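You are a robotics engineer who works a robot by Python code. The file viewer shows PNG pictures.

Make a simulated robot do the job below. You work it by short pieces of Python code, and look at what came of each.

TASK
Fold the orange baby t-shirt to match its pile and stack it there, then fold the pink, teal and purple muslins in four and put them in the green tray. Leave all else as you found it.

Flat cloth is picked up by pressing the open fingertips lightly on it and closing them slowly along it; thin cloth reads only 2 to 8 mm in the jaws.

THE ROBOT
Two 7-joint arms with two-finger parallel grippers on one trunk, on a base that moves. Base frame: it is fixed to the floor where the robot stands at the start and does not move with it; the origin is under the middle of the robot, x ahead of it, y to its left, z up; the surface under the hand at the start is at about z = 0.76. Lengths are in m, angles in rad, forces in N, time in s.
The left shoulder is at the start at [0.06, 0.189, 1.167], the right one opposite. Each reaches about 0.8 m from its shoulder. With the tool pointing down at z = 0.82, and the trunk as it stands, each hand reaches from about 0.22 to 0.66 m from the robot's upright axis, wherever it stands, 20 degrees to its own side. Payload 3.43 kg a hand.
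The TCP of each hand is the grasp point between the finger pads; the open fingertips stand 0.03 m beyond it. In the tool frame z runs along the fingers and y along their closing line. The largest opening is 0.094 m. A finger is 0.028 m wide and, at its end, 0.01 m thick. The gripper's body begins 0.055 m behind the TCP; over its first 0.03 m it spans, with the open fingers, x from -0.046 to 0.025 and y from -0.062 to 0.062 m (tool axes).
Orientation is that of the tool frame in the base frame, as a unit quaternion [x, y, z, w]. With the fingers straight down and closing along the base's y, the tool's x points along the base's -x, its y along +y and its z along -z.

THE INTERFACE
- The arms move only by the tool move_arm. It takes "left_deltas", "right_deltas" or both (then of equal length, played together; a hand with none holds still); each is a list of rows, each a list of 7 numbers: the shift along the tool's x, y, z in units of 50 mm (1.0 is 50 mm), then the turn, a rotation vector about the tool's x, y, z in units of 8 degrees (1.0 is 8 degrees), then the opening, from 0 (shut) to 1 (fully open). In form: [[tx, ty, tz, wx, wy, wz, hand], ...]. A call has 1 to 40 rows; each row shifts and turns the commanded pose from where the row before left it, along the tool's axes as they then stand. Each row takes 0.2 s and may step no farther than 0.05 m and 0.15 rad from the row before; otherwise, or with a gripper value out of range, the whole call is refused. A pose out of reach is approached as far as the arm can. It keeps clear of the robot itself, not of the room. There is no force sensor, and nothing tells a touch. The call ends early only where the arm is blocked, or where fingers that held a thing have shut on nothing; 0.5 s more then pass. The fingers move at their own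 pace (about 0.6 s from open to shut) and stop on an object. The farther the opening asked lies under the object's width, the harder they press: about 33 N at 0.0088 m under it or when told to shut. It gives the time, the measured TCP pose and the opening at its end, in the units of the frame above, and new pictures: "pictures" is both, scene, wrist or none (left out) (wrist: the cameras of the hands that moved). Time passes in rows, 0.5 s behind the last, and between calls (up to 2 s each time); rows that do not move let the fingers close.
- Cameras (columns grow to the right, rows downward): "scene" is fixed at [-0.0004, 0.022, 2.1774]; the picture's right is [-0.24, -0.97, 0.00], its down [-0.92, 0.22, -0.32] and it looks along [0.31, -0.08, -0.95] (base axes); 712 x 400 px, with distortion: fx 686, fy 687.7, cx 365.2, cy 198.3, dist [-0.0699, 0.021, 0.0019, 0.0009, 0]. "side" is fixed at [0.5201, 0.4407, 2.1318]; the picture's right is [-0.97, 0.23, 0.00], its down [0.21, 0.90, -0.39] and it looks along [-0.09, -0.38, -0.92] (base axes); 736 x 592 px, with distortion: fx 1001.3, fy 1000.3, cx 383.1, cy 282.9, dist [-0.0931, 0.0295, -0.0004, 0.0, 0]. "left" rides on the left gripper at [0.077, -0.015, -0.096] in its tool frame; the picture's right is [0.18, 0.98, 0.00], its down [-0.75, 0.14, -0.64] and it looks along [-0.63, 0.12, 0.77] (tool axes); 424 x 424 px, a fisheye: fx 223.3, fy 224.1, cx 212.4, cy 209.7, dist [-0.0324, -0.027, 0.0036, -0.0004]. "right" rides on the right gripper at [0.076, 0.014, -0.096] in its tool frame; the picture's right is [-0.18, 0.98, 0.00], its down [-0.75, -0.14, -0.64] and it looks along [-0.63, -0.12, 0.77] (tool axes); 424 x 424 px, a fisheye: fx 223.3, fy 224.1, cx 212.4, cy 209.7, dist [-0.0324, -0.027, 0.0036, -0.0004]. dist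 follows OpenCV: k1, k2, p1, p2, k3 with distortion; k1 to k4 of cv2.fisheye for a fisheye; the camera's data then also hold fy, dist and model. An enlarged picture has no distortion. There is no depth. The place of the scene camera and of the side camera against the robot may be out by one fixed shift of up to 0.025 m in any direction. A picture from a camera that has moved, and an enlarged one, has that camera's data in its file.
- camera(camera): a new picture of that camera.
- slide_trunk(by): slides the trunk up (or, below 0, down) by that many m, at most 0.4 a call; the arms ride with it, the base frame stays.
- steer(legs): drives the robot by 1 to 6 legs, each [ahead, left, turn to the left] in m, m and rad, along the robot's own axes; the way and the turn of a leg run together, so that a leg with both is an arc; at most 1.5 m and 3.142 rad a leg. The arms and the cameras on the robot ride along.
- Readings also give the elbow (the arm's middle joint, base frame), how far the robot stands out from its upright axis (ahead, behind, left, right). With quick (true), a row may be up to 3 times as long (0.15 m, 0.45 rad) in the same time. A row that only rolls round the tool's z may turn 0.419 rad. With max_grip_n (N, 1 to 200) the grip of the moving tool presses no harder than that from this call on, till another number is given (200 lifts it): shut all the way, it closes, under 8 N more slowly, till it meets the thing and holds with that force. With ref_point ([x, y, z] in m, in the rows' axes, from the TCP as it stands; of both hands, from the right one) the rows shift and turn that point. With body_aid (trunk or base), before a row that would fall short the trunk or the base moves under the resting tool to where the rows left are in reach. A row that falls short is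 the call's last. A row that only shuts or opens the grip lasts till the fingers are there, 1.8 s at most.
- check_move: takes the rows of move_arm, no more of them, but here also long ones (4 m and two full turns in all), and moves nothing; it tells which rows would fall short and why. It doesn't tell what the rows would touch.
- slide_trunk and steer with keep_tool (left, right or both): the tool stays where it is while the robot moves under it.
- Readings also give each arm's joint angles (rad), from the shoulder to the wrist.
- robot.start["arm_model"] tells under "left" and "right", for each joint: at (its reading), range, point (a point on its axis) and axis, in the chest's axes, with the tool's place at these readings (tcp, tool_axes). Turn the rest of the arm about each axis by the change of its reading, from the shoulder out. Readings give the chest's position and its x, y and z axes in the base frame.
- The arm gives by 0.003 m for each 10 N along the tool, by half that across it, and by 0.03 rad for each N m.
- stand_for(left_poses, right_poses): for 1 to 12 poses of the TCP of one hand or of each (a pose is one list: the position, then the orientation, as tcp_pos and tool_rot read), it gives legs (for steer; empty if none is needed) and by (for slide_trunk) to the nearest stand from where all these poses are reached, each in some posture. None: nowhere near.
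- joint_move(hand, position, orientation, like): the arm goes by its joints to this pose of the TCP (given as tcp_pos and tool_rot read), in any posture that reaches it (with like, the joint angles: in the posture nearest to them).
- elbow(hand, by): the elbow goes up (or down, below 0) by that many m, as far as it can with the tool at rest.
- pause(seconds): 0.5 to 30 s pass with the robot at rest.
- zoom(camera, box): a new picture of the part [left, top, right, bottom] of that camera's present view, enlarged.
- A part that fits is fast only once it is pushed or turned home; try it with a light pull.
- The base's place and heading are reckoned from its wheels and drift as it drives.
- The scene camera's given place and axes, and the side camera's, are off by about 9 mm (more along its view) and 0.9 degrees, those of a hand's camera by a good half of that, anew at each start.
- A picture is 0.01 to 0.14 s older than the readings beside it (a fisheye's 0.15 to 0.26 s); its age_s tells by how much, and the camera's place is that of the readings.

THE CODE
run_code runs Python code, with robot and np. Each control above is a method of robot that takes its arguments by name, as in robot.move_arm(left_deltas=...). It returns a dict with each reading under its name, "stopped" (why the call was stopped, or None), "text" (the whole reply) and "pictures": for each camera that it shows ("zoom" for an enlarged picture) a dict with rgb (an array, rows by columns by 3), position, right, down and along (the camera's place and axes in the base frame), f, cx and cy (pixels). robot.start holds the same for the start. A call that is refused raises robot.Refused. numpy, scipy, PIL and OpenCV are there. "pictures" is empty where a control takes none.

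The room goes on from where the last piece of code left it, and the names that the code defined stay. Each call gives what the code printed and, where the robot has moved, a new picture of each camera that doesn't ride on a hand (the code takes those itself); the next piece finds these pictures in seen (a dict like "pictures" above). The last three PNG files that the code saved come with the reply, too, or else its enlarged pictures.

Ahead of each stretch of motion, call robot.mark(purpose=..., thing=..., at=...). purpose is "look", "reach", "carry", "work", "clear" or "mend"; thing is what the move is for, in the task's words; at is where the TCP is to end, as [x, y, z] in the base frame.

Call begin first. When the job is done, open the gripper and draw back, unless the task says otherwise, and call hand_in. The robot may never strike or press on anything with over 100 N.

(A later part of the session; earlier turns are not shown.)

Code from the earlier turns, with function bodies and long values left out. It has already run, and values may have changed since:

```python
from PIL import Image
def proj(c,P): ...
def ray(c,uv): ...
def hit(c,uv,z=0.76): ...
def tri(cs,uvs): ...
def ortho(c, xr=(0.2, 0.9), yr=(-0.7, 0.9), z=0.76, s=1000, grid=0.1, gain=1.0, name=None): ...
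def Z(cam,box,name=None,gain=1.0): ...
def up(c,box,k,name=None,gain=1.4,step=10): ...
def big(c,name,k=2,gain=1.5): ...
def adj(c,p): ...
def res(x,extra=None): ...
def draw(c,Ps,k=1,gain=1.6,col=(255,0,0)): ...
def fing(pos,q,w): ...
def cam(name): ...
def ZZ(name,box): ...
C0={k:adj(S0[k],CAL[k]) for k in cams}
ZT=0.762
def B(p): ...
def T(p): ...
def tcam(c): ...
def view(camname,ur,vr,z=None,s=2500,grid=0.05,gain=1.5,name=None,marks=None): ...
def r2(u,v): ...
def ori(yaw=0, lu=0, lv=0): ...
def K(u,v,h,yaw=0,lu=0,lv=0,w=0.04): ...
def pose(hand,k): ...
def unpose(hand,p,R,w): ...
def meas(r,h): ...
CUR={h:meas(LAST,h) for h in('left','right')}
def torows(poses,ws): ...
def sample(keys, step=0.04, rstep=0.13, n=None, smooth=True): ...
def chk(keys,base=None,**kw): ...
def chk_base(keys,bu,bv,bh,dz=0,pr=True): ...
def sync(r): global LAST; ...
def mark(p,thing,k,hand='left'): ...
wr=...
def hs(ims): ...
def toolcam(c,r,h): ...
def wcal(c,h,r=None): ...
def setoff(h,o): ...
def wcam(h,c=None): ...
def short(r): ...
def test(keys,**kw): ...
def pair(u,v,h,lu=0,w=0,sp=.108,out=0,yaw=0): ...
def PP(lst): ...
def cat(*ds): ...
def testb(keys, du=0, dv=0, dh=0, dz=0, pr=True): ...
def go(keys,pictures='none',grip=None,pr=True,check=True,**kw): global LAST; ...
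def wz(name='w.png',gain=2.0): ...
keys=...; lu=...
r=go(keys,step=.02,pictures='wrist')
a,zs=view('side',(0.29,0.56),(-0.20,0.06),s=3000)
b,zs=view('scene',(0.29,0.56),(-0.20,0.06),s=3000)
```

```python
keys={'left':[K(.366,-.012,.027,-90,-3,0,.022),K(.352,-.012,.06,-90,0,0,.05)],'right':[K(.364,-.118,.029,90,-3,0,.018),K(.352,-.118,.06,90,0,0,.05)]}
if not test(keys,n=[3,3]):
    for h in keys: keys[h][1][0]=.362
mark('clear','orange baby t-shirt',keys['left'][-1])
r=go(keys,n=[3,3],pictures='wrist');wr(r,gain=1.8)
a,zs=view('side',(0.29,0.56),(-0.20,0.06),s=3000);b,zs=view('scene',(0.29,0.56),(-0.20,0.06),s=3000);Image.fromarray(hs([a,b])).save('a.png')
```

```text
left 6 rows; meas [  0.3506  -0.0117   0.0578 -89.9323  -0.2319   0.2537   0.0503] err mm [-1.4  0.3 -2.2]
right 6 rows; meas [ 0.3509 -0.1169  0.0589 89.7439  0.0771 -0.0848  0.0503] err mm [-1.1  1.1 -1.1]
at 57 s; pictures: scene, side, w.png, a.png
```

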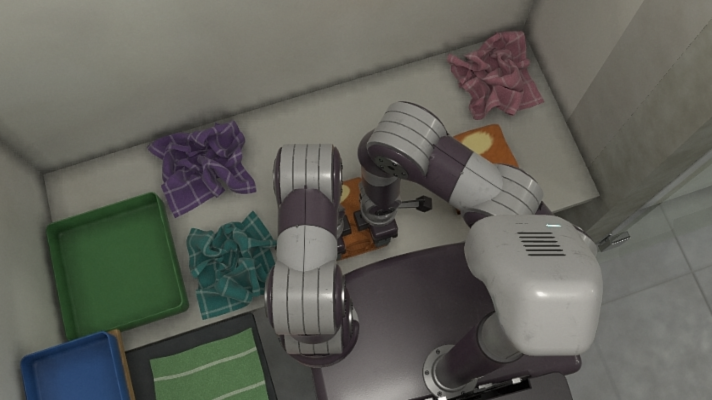

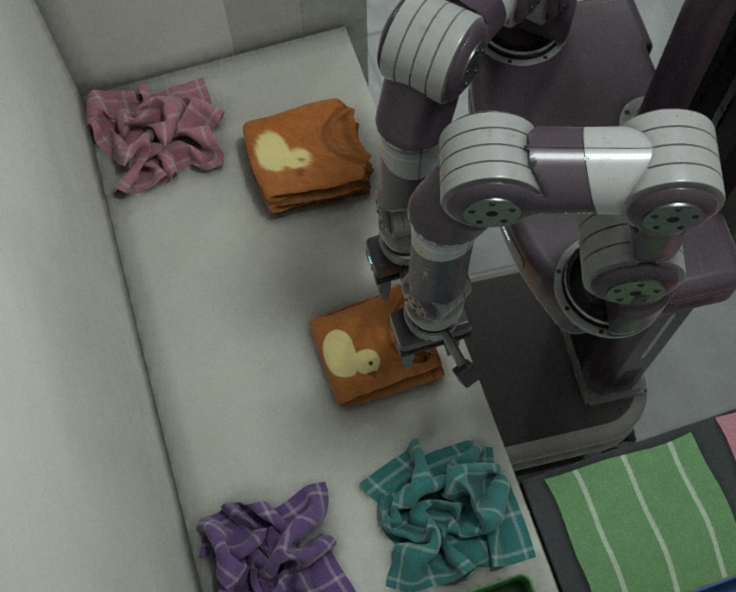

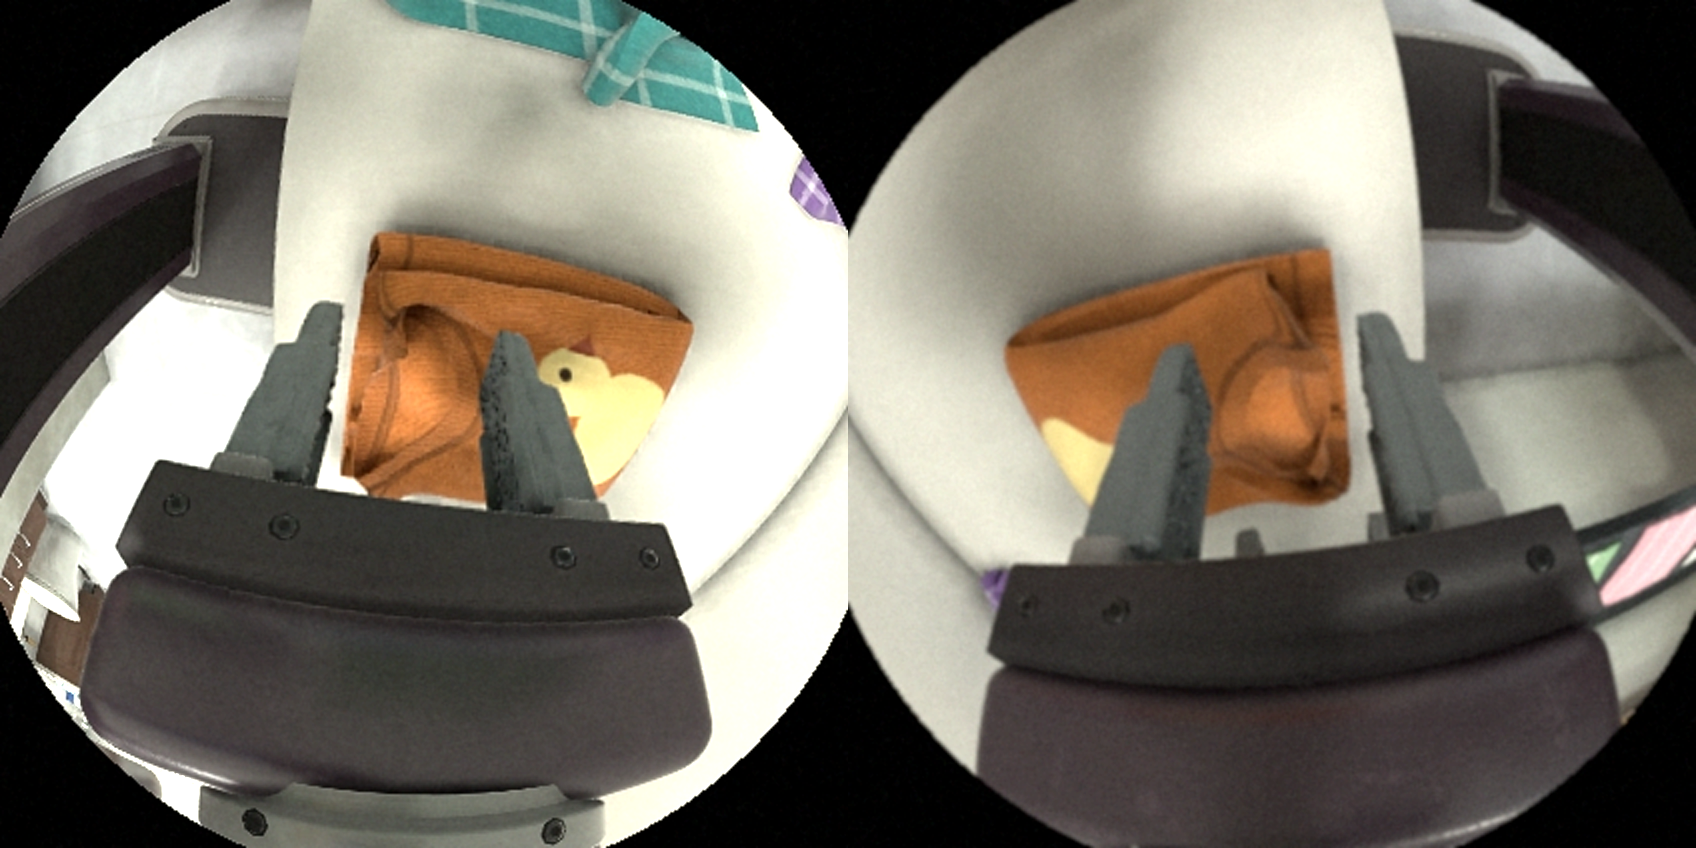

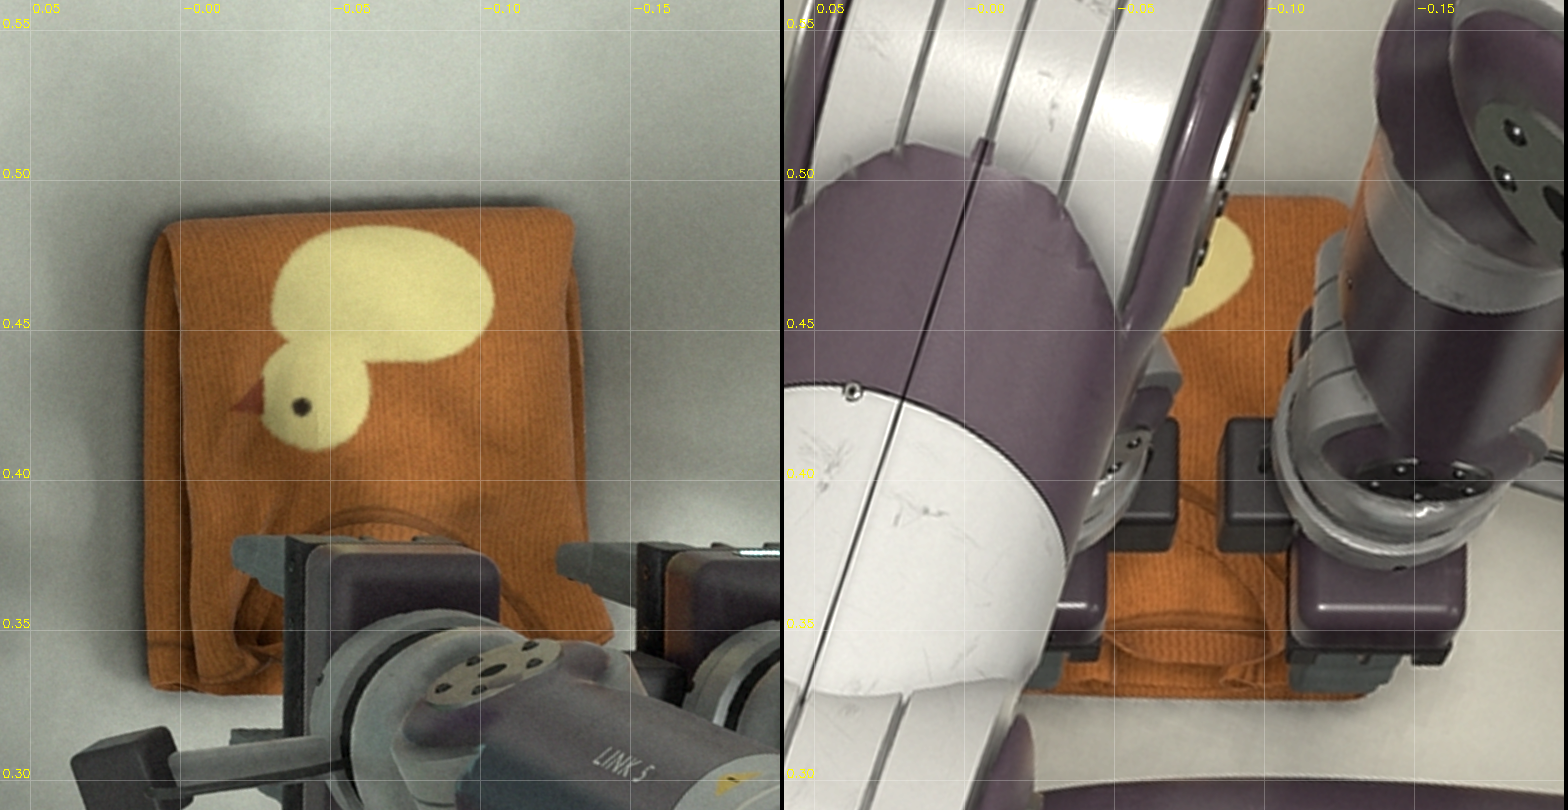

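```python
zl=Z('left',[150,100,290,260]);zr=Z('right',[130,100,280,260])
Image.fromarray(hs([big(zl,None,2,1.9),big(zr,None,2,1.9)])).save('w.png')
Image.fromarray(hs([ortho(wcam(h,z),(0.30,0.44),(-0.16,0.03),ZT+.015,4400,.02,1.8) for h,z in(('left',zl),('right',zr))])).save('b.png')
```

```text
at 57 s; pictures: w.png, b.png
```

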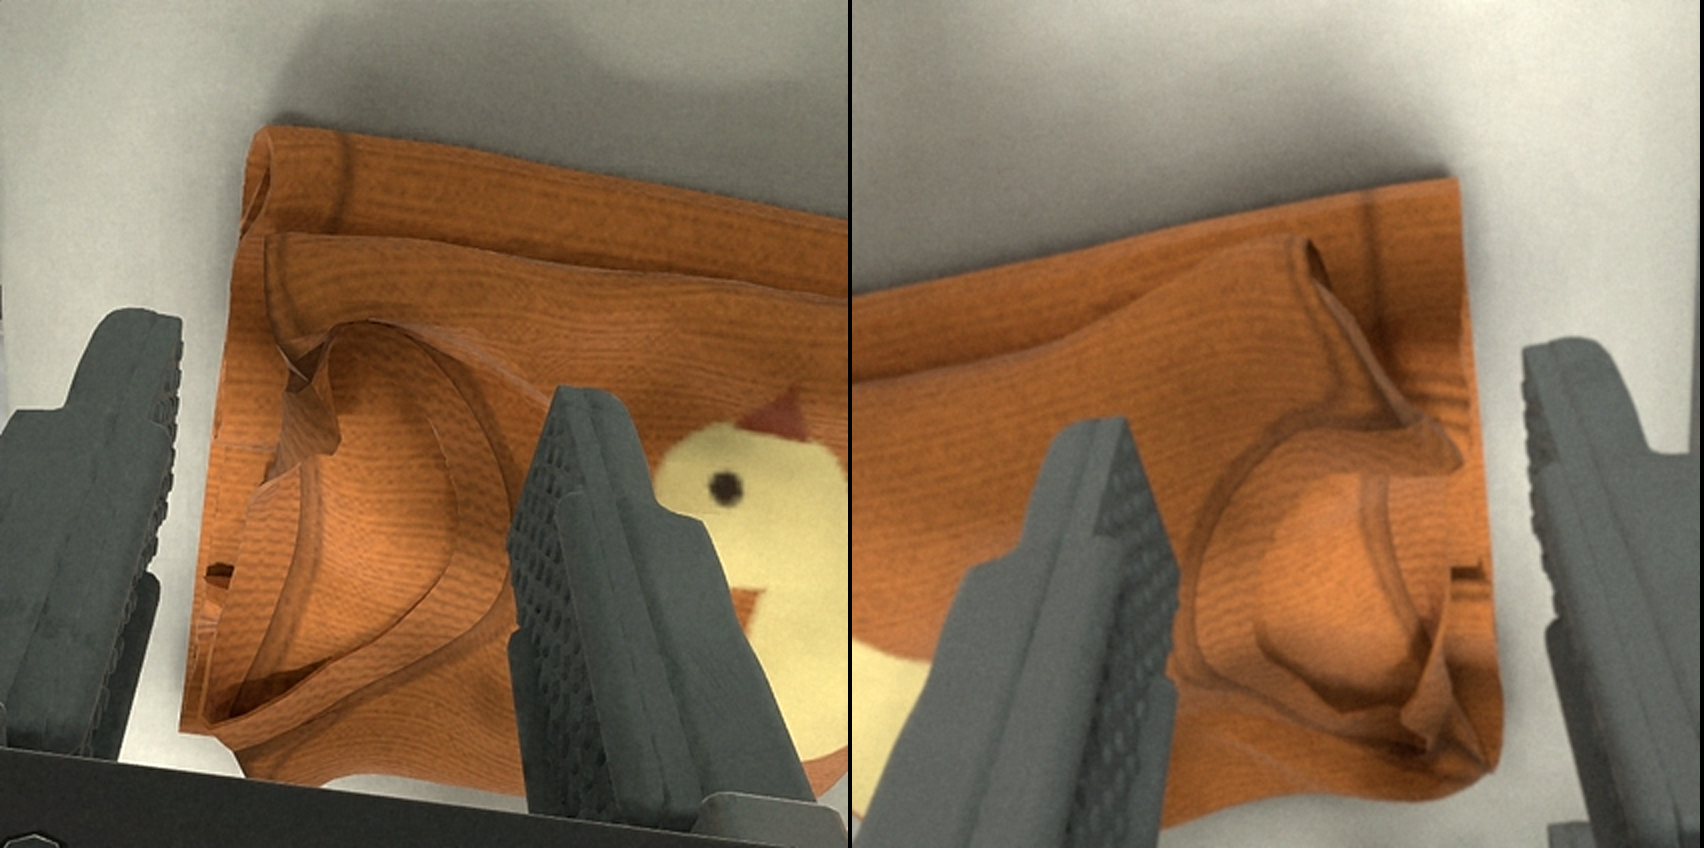

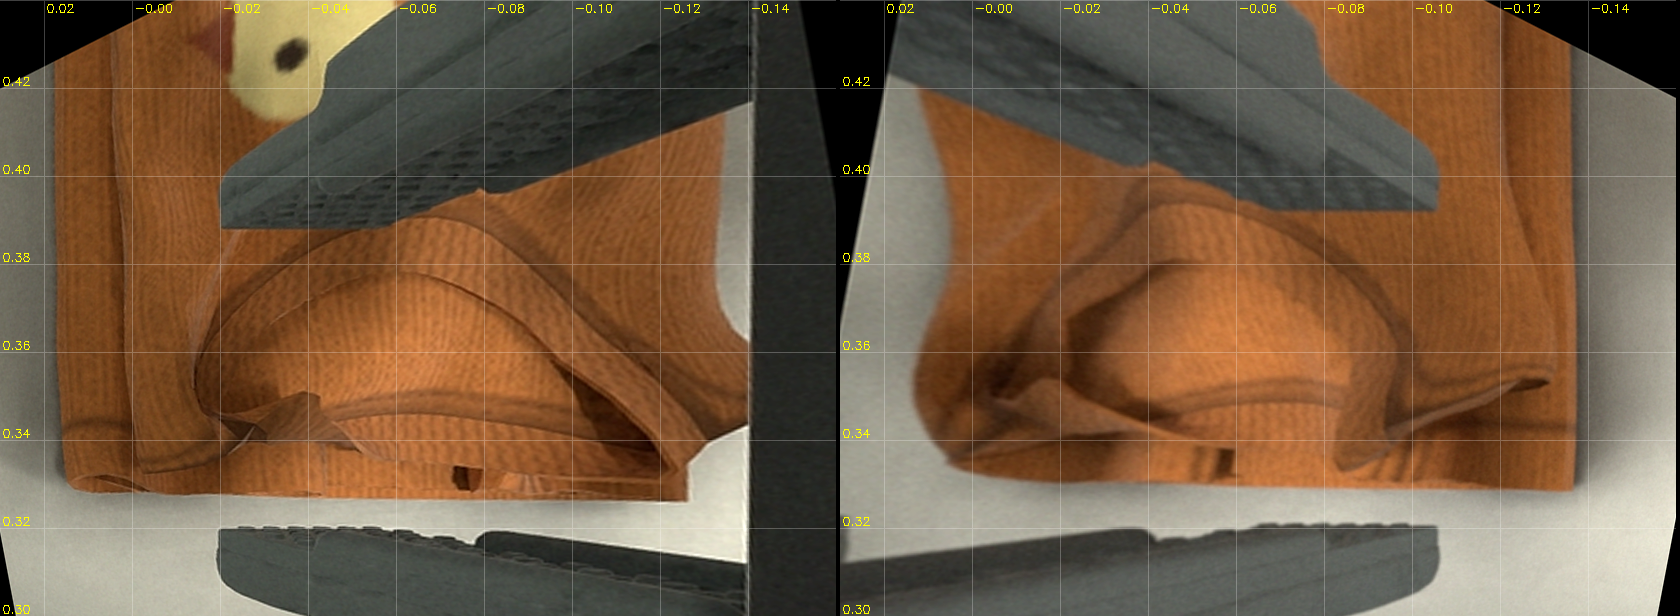

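```python
for dz in(0,.04,.08,.12):
  for lu,lu2 in((-5,-5),(-5,-12),(-5,-18)):
    g=PP([pair(.349,-.064,.03,lu,.054,.106),pair(.349,-.064,0.002,lu,.054,.106),pair(.36,-.064,0.002,lu,0,.106)])
    p3=PP([pair(.40,-.064,.09,sp=.106),pair(.47,-.12,.20,sp=.106),pair(.495,-.375,.215,sp=.106),pair(.42,-.375,.15,lu2/2,sp=.106),pair(.372,-.375,.085,lu2,sp=.106),pair(.372,-.375,.13,lu2/2,.03,sp=.106)])
    print(lu,lu2,end=' ');testb(cat(g,p3),dz=dz)
```

```text
-5 -5 (0, 0, 0, 0) left hand would fall short: row 5 (row 5: the arm can't take that pose from this posture; short by 0.104 m and 0.0 rad; the last pose is in reach with the trunk moved by 0.2 m
-5 -12 (0, 0, 0, 0) left hand would fall short: row 5 (row 5: the arm can't take that pose from this posture; short by 0.104 m and 0.0 rad; the last pose is in reach with the trunk moved by -0.2 m
-5 -18 (0, 0, 0, 0) left hand would fall short: row 5 (row 5: the arm can't take that pose from this posture; short by 0.104 m and 0.0 rad; the last pose is in reach with the trunk moved by 0.15 m | right hand would fall short: row 8 (row 8: joint 2, 7 at its end (1 is at the shoulder); short by 0.031 m and 0.07 rad
-5 -5 (0, 0, 0, 0.04) left hand would fall short: row 5 (row 5: the arm can't take that pose from this posture; short by 0.076 m and 0.0 rad; the last pose is in reach with the trunk moved by 0.15 m
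-5 -12 (0, 0, 0, 0.04) left hand would fall short: row 5 (row 5: the arm can't take that pose from this posture; short by 0.076 m and 0.0 rad; the last pose is in reach with the trunk moved by 0.15 m | right hand would fall short: row 8 (row 8: joint 3, 7 at its end (1 is at the shoulder); short by 0.012 m and 0.017 rad
-5 -18 (0, 0, 0, 0.04) left hand would fall short: row 5 (row 5: the arm can't take that pose from this posture; short by 0.076 m and 0.0 rad; the last pose is in reach with the trunk moved by 0.1 m | right hand would fall short: row 8, 9 (row 8: joint 3, 7 at its end (1 is at the shoulder); short by 0.038 m and 0.07 rad
-5 -5 (0, 0, 0, 0.08) left hand would fall short: row 2, 5 (row 2: joint 3, 5 at its end (1 is at the shoulder); short by 0.019 m and 0.035 rad; the last pose is in reach with the trunk moved by 0.1 m
-5 -12 (0, 0, 0, 0.08) left hand would fall short: row 2, 5 (row 2: joint 3, 5 at its end (1 is at the shoulder); short by 0.019 m and 0.035 rad; the last pose is in reach with the trunk moved by 0.1 m | right hand would fall short: row 8 (row 8: joint 3, 7 at its end (1 is at the shoulder); short by 0.029 m and 0.035 rad
-5 -18 (0, 0, 0, 0.08) left hand would fall short: row 2, 5 (row 2: joint 3, 5 at its end (1 is at the shoulder); short by 0.019 m and 0.035 rad; the last pose is in reach with the trunk moved by 0.05 m | right hand would fall short: row 8, 9 (row 8: joint 3, 7 at its end (1 is at the shoulder); short by 0.054 m and 0.087 rad
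-5 -5 (0, 0, 0, 0.12) left hand would fall short: row 1, 2, 5 (row 1: joint 3, 5 at its end (1 is at the shoulder); short by 0.019 m and 0.035 rad; the last pose is in reach with the trunk moved by 0.05 m
-5 -12 (0, 0, 0, 0.12) left hand would fall short: row 1, 2, 5 (row 1: joint 3, 5 at its end (1 is at the shoulder); short by 0.019 m and 0.035 rad; the last pose is in reach with the trunk moved by 0.05 m | right hand would fall short: row 8 (row 8: joint 3, 7 at its end (1 is at the shoulder); short by 0.042 m and 0.052 rad
-5 -18 (0, 0, 0, 0.12) left hand would fall short: row 1, 2, 5 (row 1: joint 3, 5 at its end (1 is at the shoulder); short by 0.019 m and 0.035 rad | right hand would fall short: row 8, 9 (row 8: joint 3, 7 at its end (1 is at the shoulder); short by 0.065 m and 0.122 rad
at 57 s; pictures: scene, side
```

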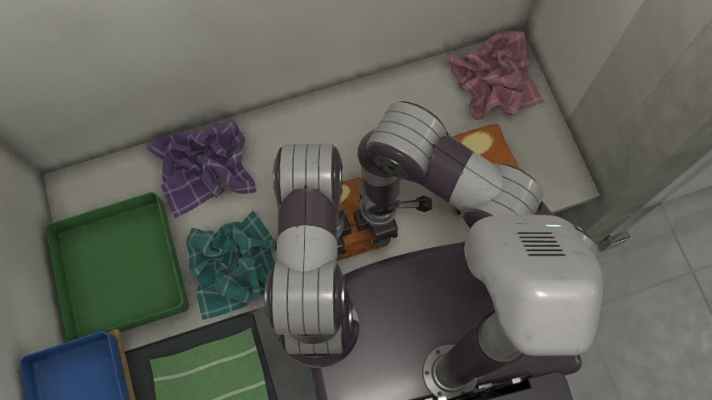

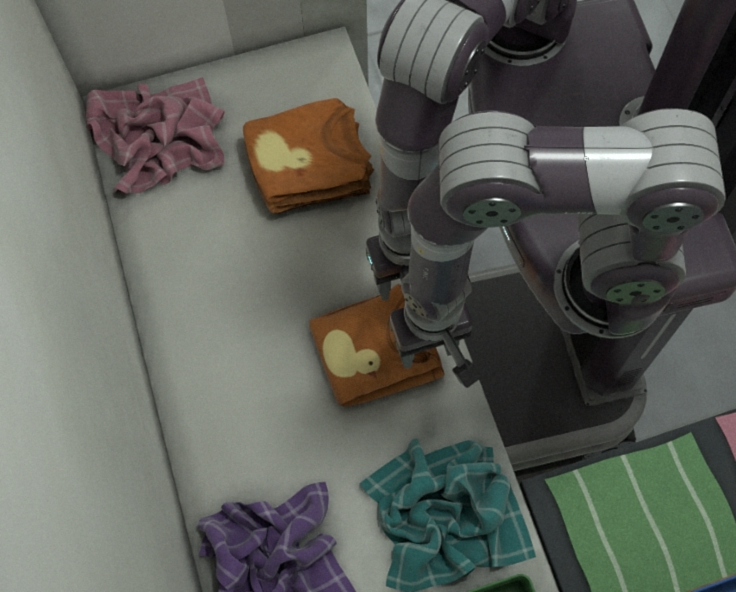

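```python
for du,dv in[(-.07,-.06),(-.08,-.08),(-.06,-.08),(-.09,-.05)]:
  for lu,lu2 in((-5,-12),(-5,-22)):
    g=PP([pair(.349,-.064,.03,lu,.054,.106),pair(.349,-.064,0.002,lu,.054,.106),pair(.36,-.064,0.002,lu,0,.106)])
    p3=PP([pair(.40,-.064,.09,-3,sp=.106),pair(.46,-.12,.20,-3,sp=.106),pair(.495,-.375,.215,-8,sp=.106),pair(.42,-.375,.15,lu2*.7,sp=.106),pair(.372,-.375,.085,lu2,sp=.106),pair(.36,-.375,.13,lu2/2,.03,sp=.106)])
    print(lu,lu2,end=' ');testb(cat(g,p3),du,dv)
```

```text
-5 -12 (-0.07, -0.06, 0, 0) ok
-5 -22 (-0.07, -0.06, 0, 0) right hand would fall short: row 8 (row 8: joint 2, 3, 7 at its end (1 is at the shoulder); short by 0.018 m and 0.035 rad
-5 -12 (-0.08, -0.08, 0, 0) ok
-5 -22 (-0.08, -0.08, 0, 0) right hand would fall short: row 8 (row 8: joint 2, 3 at its end (1 is at the shoulder); short by 0.016 m and 0.017 rad
-5 -12 (-0.06, -0.08, 0, 0) ok
-5 -22 (-0.06, -0.08, 0, 0) right hand would fall short: row 8 (row 8: joint 2 at its end (1 is at the shoulder); short by 0.029 m and 0.035 rad
-5 -12 (-0.09, -0.05, 0, 0) ok
-5 -22 (-0.09, -0.05, 0, 0) right hand would fall short: row 8 (row 8: joint 3, 7 at its end (1 is at the shoulder); short by 0.01 m and 0.017 rad
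at 57 s; pictures: scene, side
```

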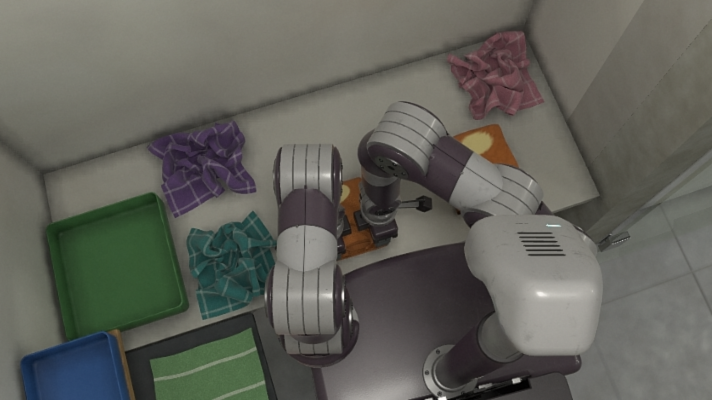

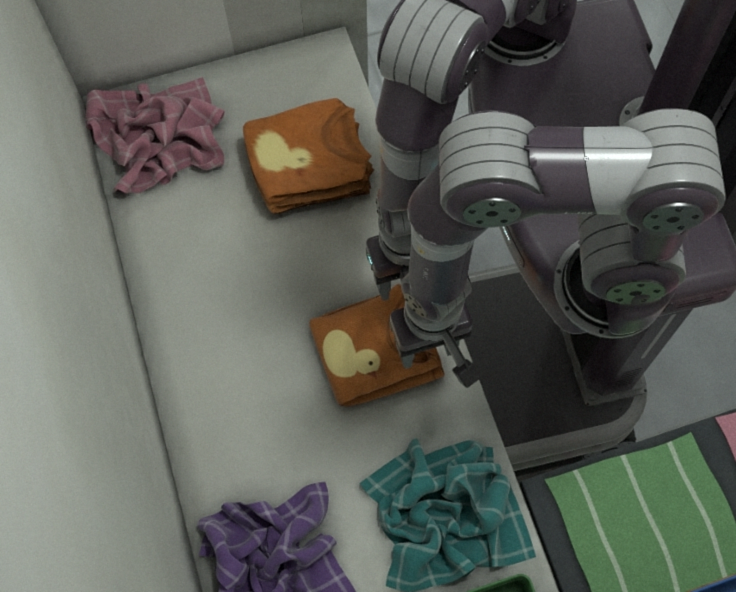

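```python
print(hit(C0['side'],[690,45],0.0),hit(C0['side'],[730,20],0.0))
mark('reach','orange baby t-shirt',CUR['left'])
r=robot.steer(legs=[[-0.069,-0.066,0.0]],keep_tool='both');print(r['text']);sync(r);print(CUR)
zl=Z('left',[150,100,290,260]);zr=Z('right',[130,100,280,260])
Image.fromarray(hs([ortho(wcam(h,z),(0.30,0.44),(-0.16,0.03),ZT+.015,4400,.02,1.8) for h,z in(('left',zl),('right',zr))])).save('b.png')
```

```text
[-0.6148 -0.9037  0.    ] [-0.7479 -0.9572  0.    ]
t: 58.3
left_tcp_pos: [0.3555, 0.0176, 0.8492]
left_tool_rot: [0.674, 0.738, 0.0, 0.003]
left_grip_width: 0.0503
left_joint angles: [-0.194, 0.038, 1.306, 1.794, -0.808, -0.002, -0.478]
left_elbow: [0.3179, 0.0241, 1.3251]
right_tcp_pos: [0.363, -0.0889, 0.8494]
right_tool_rot: [0.737, -0.676, 0.0, -0.001]
right_grip_width: 0.0503
right_joint angles: [-0.836, 0.906, 0.051, 2.178, -0.77, 0.0, -0.051]
right_elbow: [0.337, -0.117, 1.3261]
trunk travel left (down, up): [-0.737, 0.253]
robot x, y, heading: [0.0999, -0.1315, 0.002]
stands out: [0.33, 0.26, 0.27, 0.28]
chest position: [0.0941, -0.1312, 1.1645]
chest axes: [[1.0, 0.0008, -0.0011], [-0.0008, 1.0, -0.0012], [0.0011, 0.0012, 1.0]]
cut short: leg 1
{'left': array([  0.3508,  -0.0118,   0.0582, -90.0096,  -0.2319,   0.254 ,   0.0503]), 'right': array([ 0.3505, -0.1174,  0.0594, 89.7439, -0.0848, -0.0771,  0.0503])}
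at 58 s; pictures: scene, side, b.png
```

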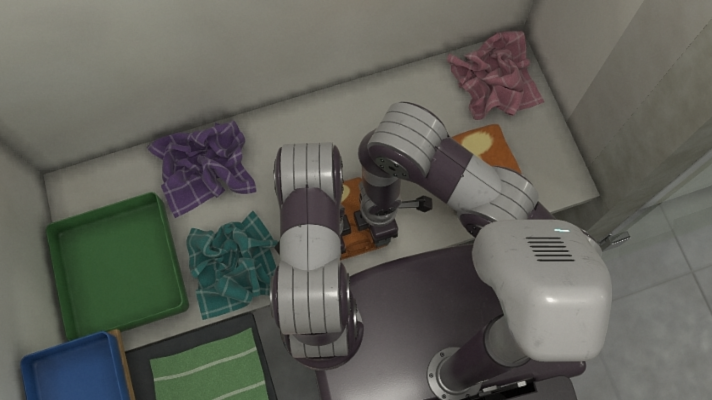

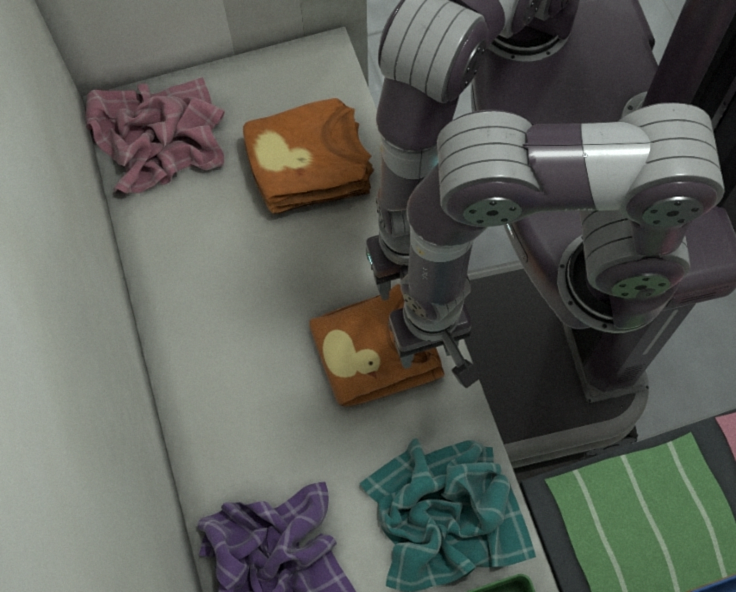

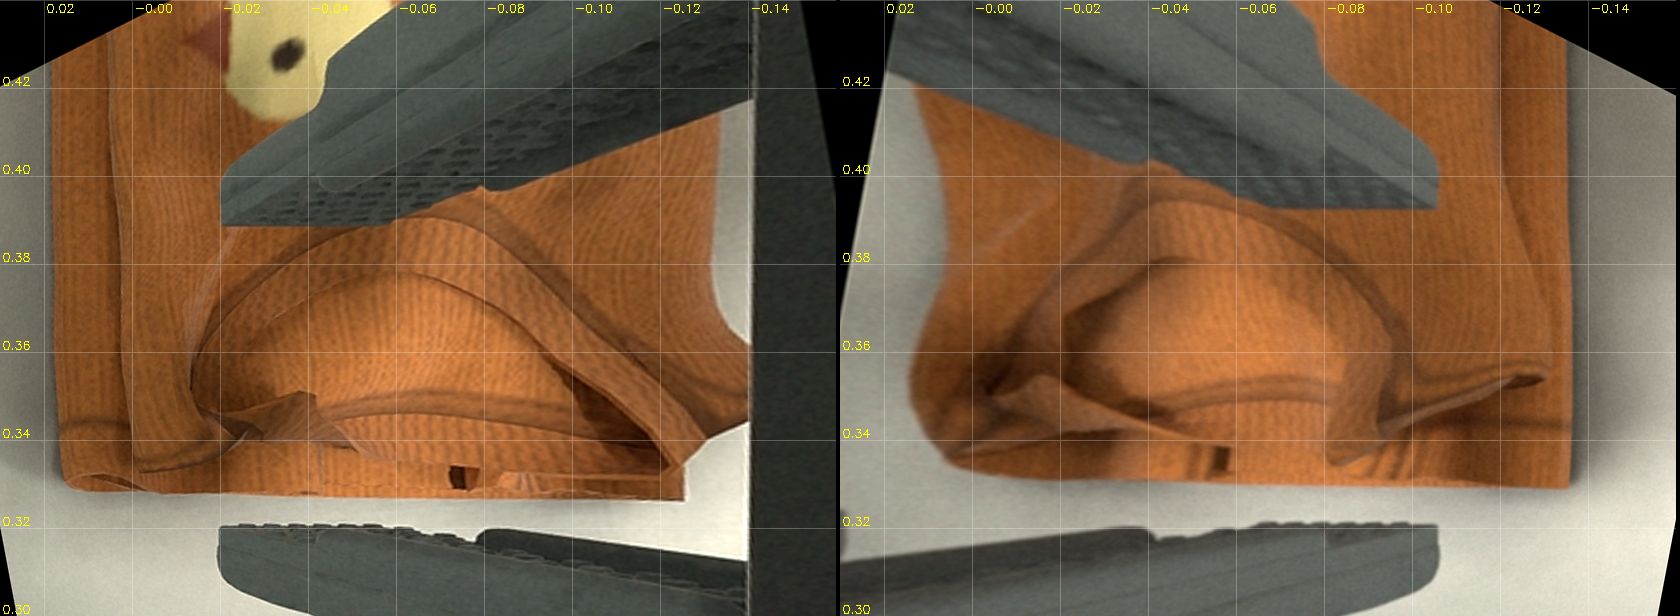

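```python
r=robot.steer(legs=[[-0.062,-0.061,0.0]]);print(r['text']);sync(r);print(CUR)
g=PP([pair(.349,-.064,.05,-5,.054,.106)])
print(test(g),test(cat(g,PP([pair(.349,-.064,0.002,-5,.054,.106)]))))
```

```text
t: 59.8
left_tcp_pos: [0.2908, -0.0455, 0.8498]
left_tool_rot: [0.674, 0.739, 0.001, 0.002]
left_grip_width: 0.0503
left_joint angles: [-0.194, 0.037, 1.306, 1.794, -0.808, -0.002, -0.478]
left_elbow: [0.2548, -0.0379, 1.3262]
right_tcp_pos: [0.2987, -0.1522, 0.8502]
right_tool_rot: [0.737, -0.676, 0.0, -0.002]
right_grip_width: 0.0503
right_joint angles: [-0.836, 0.906, 0.052, 2.178, -0.77, 0.0, -0.051]
right_elbow: [0.2739, -0.179, 1.3262]
trunk travel left (down, up): [-0.737, 0.253]
robot x, y, heading: [0.0288, -0.1923, 0.006]
stands out: [0.33, 0.24, 0.27, 0.28]
chest position: [0.0296, -0.1949, 1.1645]
chest axes: [[1.0, 0.0011, 0.0], [-0.0011, 1.0, 0.0001], [0.0, -0.0001, 1.0]]
{'left': array([  0.2806,  -0.0687,   0.0588, -89.9323,  -0.2392,   0.0918,   0.0503]), 'right': array([ 0.2808, -0.1746,  0.0602, 89.7439, -0.1696, -0.1541,  0.0503])}
True True
at 60 s; pictures: scene, side
```

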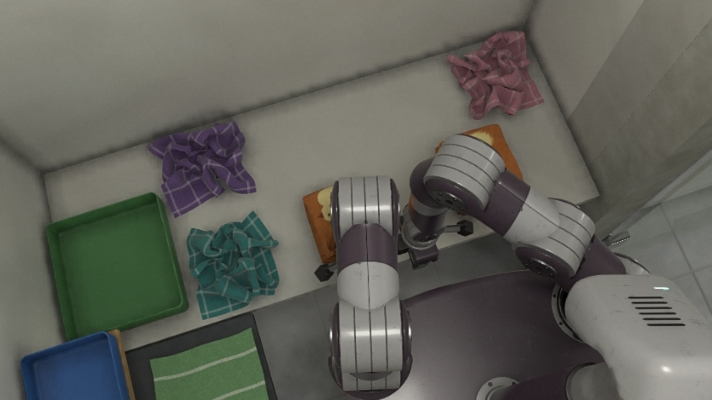

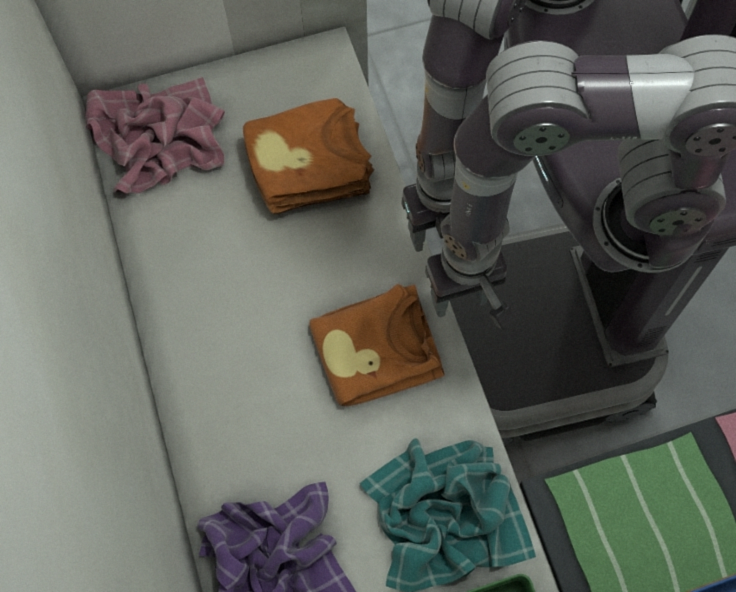

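```python
a,zs=view('side',(0.29,0.54),(-0.48,0.04),z=ZT+.012,s=3000,name='a.png',grid=.02)
g=PP([pair(.349,-.064,.052,-5,.054,.106)])
r=go(g,step=.03);print(r['left_joint angles'],r['right_joint angles'])
zl=Z('left',[150,100,290,260]);zr=Z('right',[130,100,280,260])
Image.fromarray(hs([ortho(wcam(h,z),(0.30,0.44),(-0.16,0.03),ZT+.015,4400,.02,1.8) for h,z in(('left',zl),('right',zr))])).save('b.png')
```

```text
left 3 rows; meas [  0.3518  -0.0103   0.0511 -89.9249  -5.1134  -0.0146   0.0534] err mm [ 2.8  0.7 -0.9]
right 3 rows; meas [ 0.35   -0.1156  0.0515 89.9904 -5.1099 -0.0108  0.0534] err mm [ 1.   1.4 -0.5]
[0.087, 0.155, 1.251, 1.642, -0.942, 0.002, -0.621] [-0.862, 1.121, -0.197, 1.991, -0.368, 0.173, -0.436]
at 61 s; pictures: scene, side, a.png, b.png
```

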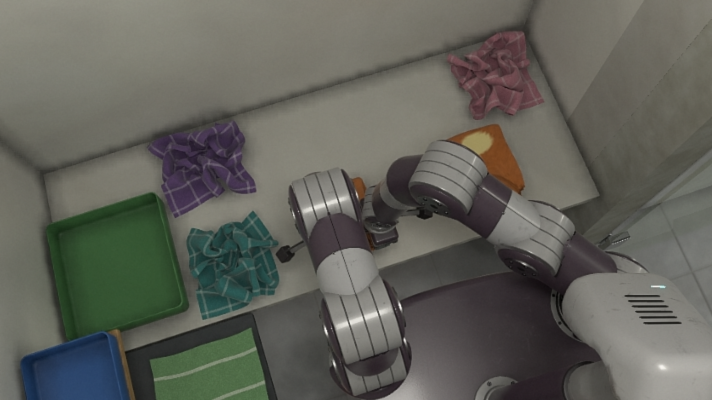

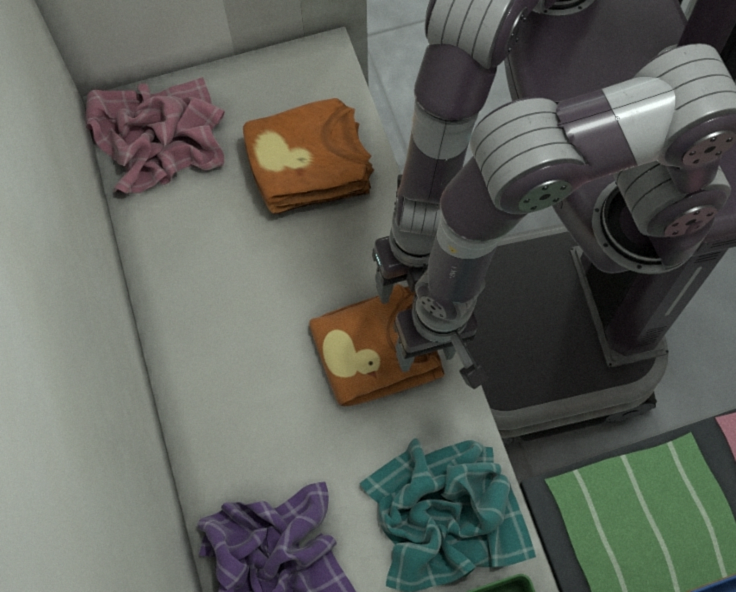

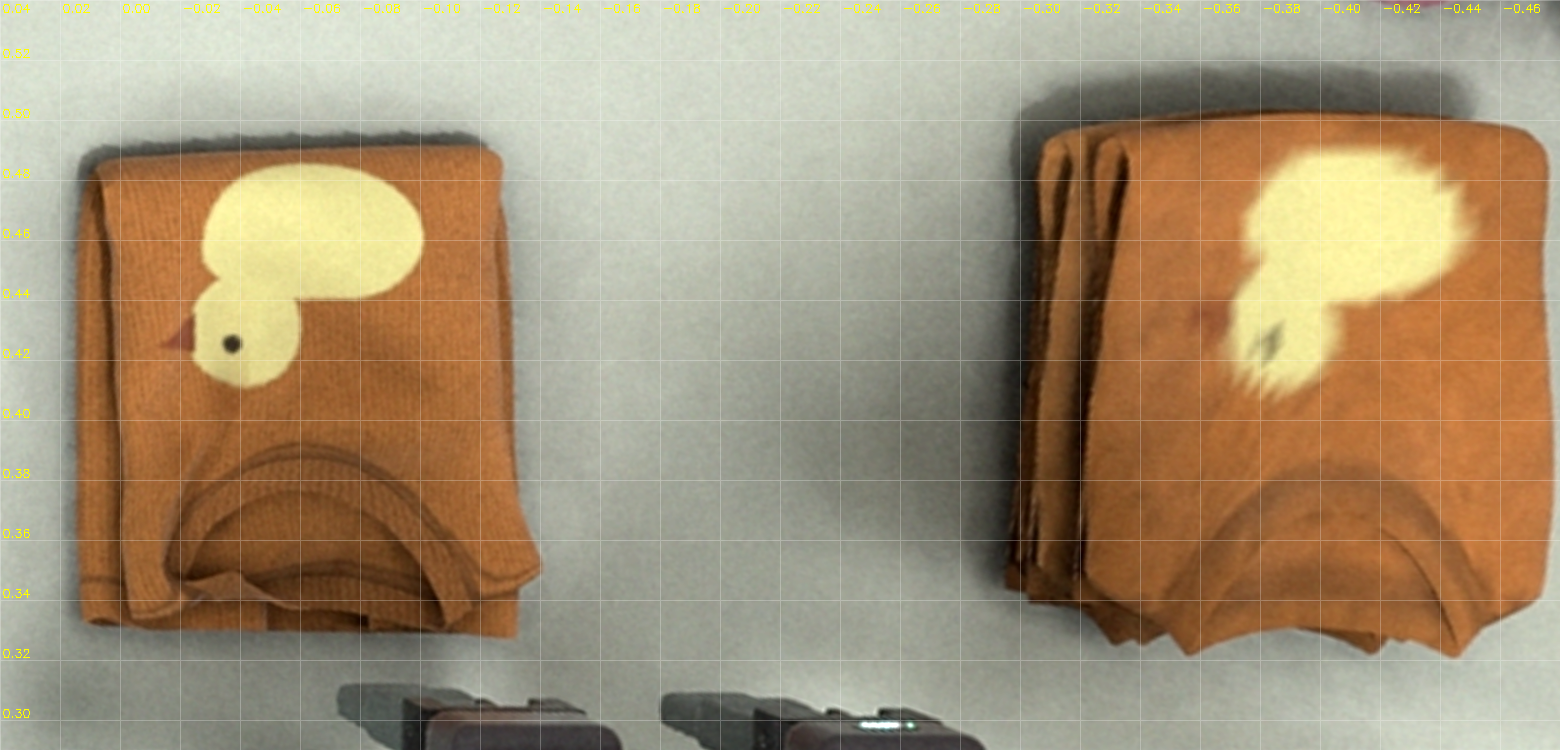

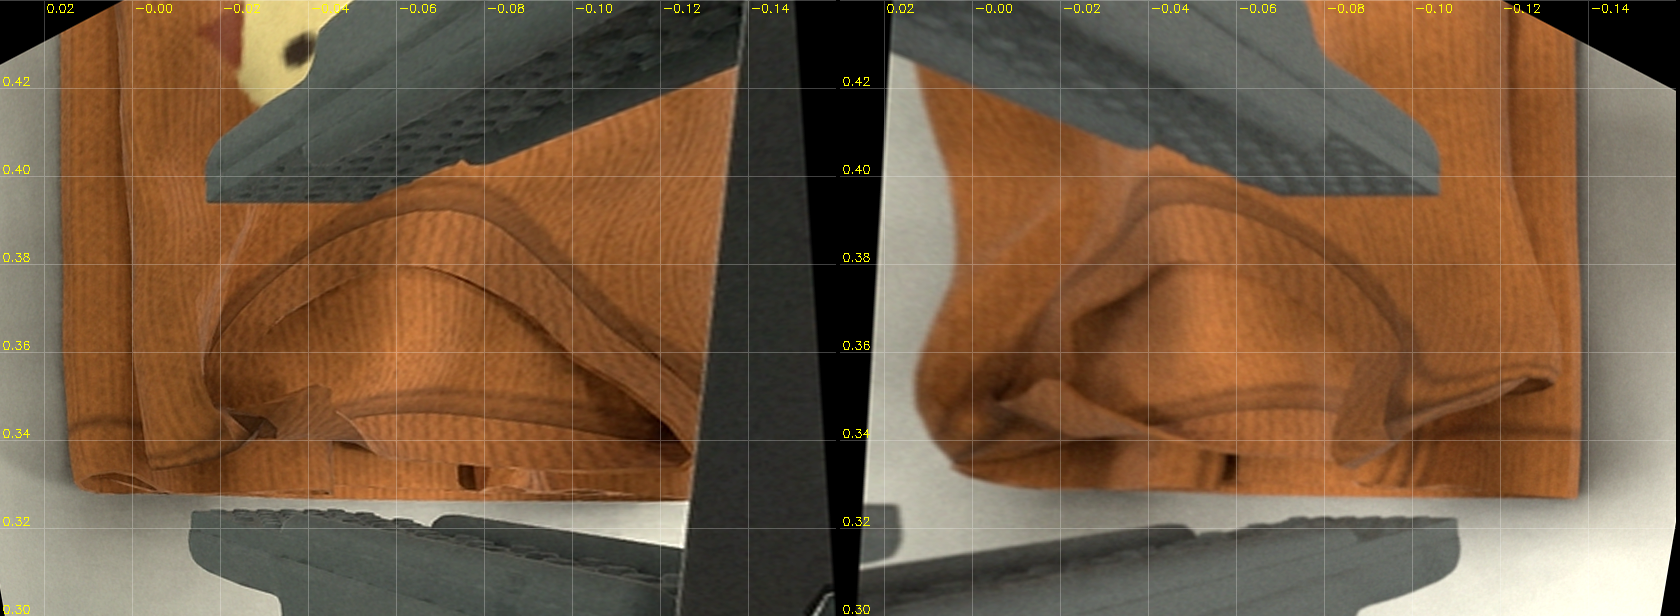

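```python
keys={'left':[K(.349,-.012,.016,-90,-5,0,.054),K(.349,-.012,.003,-90,-5,0,.054)],'right':[K(.349,-.117,.016,90,-5,0,.054),K(.349,-.117,.002,90,-5,0,.054)]}
r=go(keys,step=[.025,.007]);wz()
```

```text
left 4 rows; meas [  0.3516  -0.011    0.0051 -89.9249  -5.5213  -0.0775   0.0534] err mm [2.6 1.  2.1]
right 4 rows; meas [ 0.3504 -0.1154  0.0039 90.0751 -5.3596 -0.0847  0.0534] err mm [1.4 1.6 1.9]
at 63 s; pictures: scene, side, w.png
```

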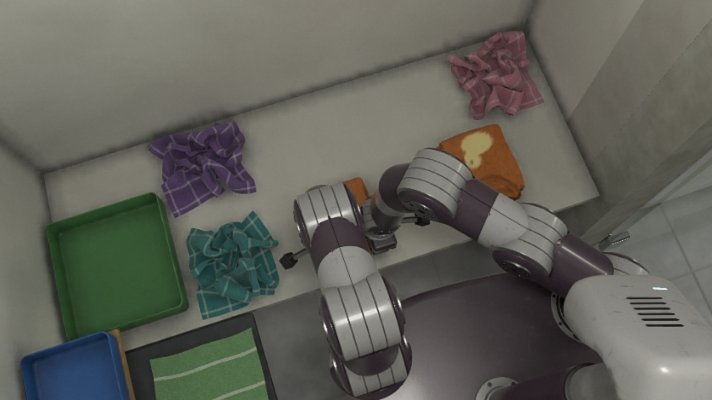

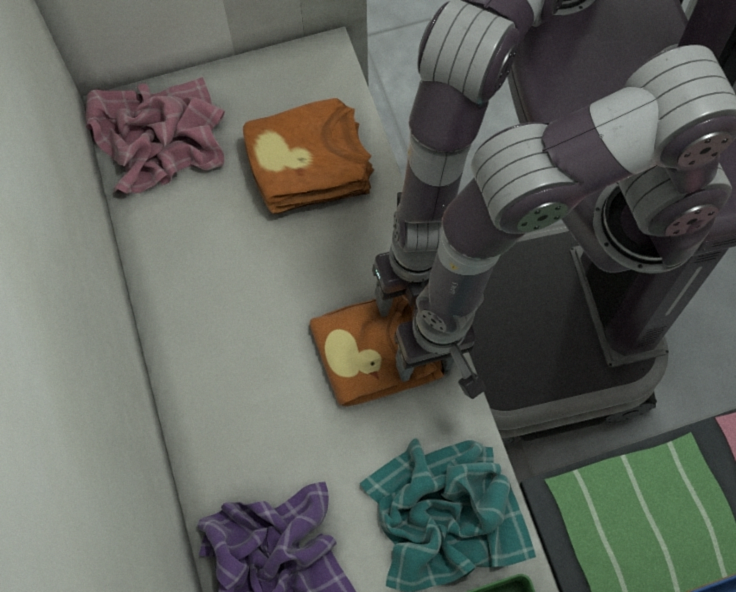

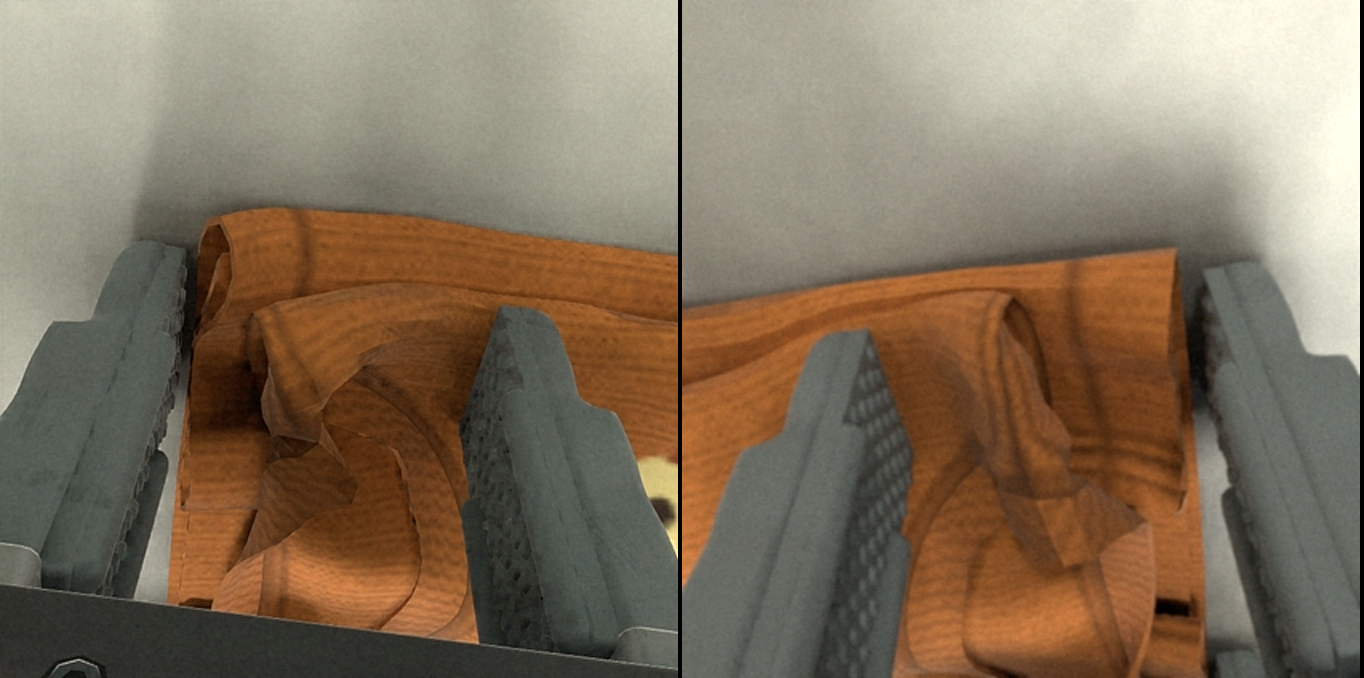

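```python
keys={'left':[K(.360,-.012,.0015,-90,-5,0,0)],'right':[K(.360,-.117,.0005,90,-5,0,0)]}
r=go(keys,n=[9]);wz();print(r['left_joint angles'],r['right_joint angles'])
a,zs=view('side',(0.29,0.56),(-0.20,0.06),s=3000,name='a.png')
```

```text
left 9 rows; meas [  0.3617  -0.0127   0.0065 -90.087   -5.584    0.339    0.0094] err mm [ 1.7 -0.7  5. ]
right 9 rows; meas [ 0.3606 -0.1153  0.0056 89.913  -5.3601 -0.0772  0.009 ] err mm [0.6 1.7 5.1]
[0.087, 0.269, 1.403, 1.375, -0.941, -0.007, -0.63] [-0.843, 1.255, -0.173, 1.861, -0.457, 0.143, -0.365]
at 68 s; pictures: scene, side, w.png, a.png
```

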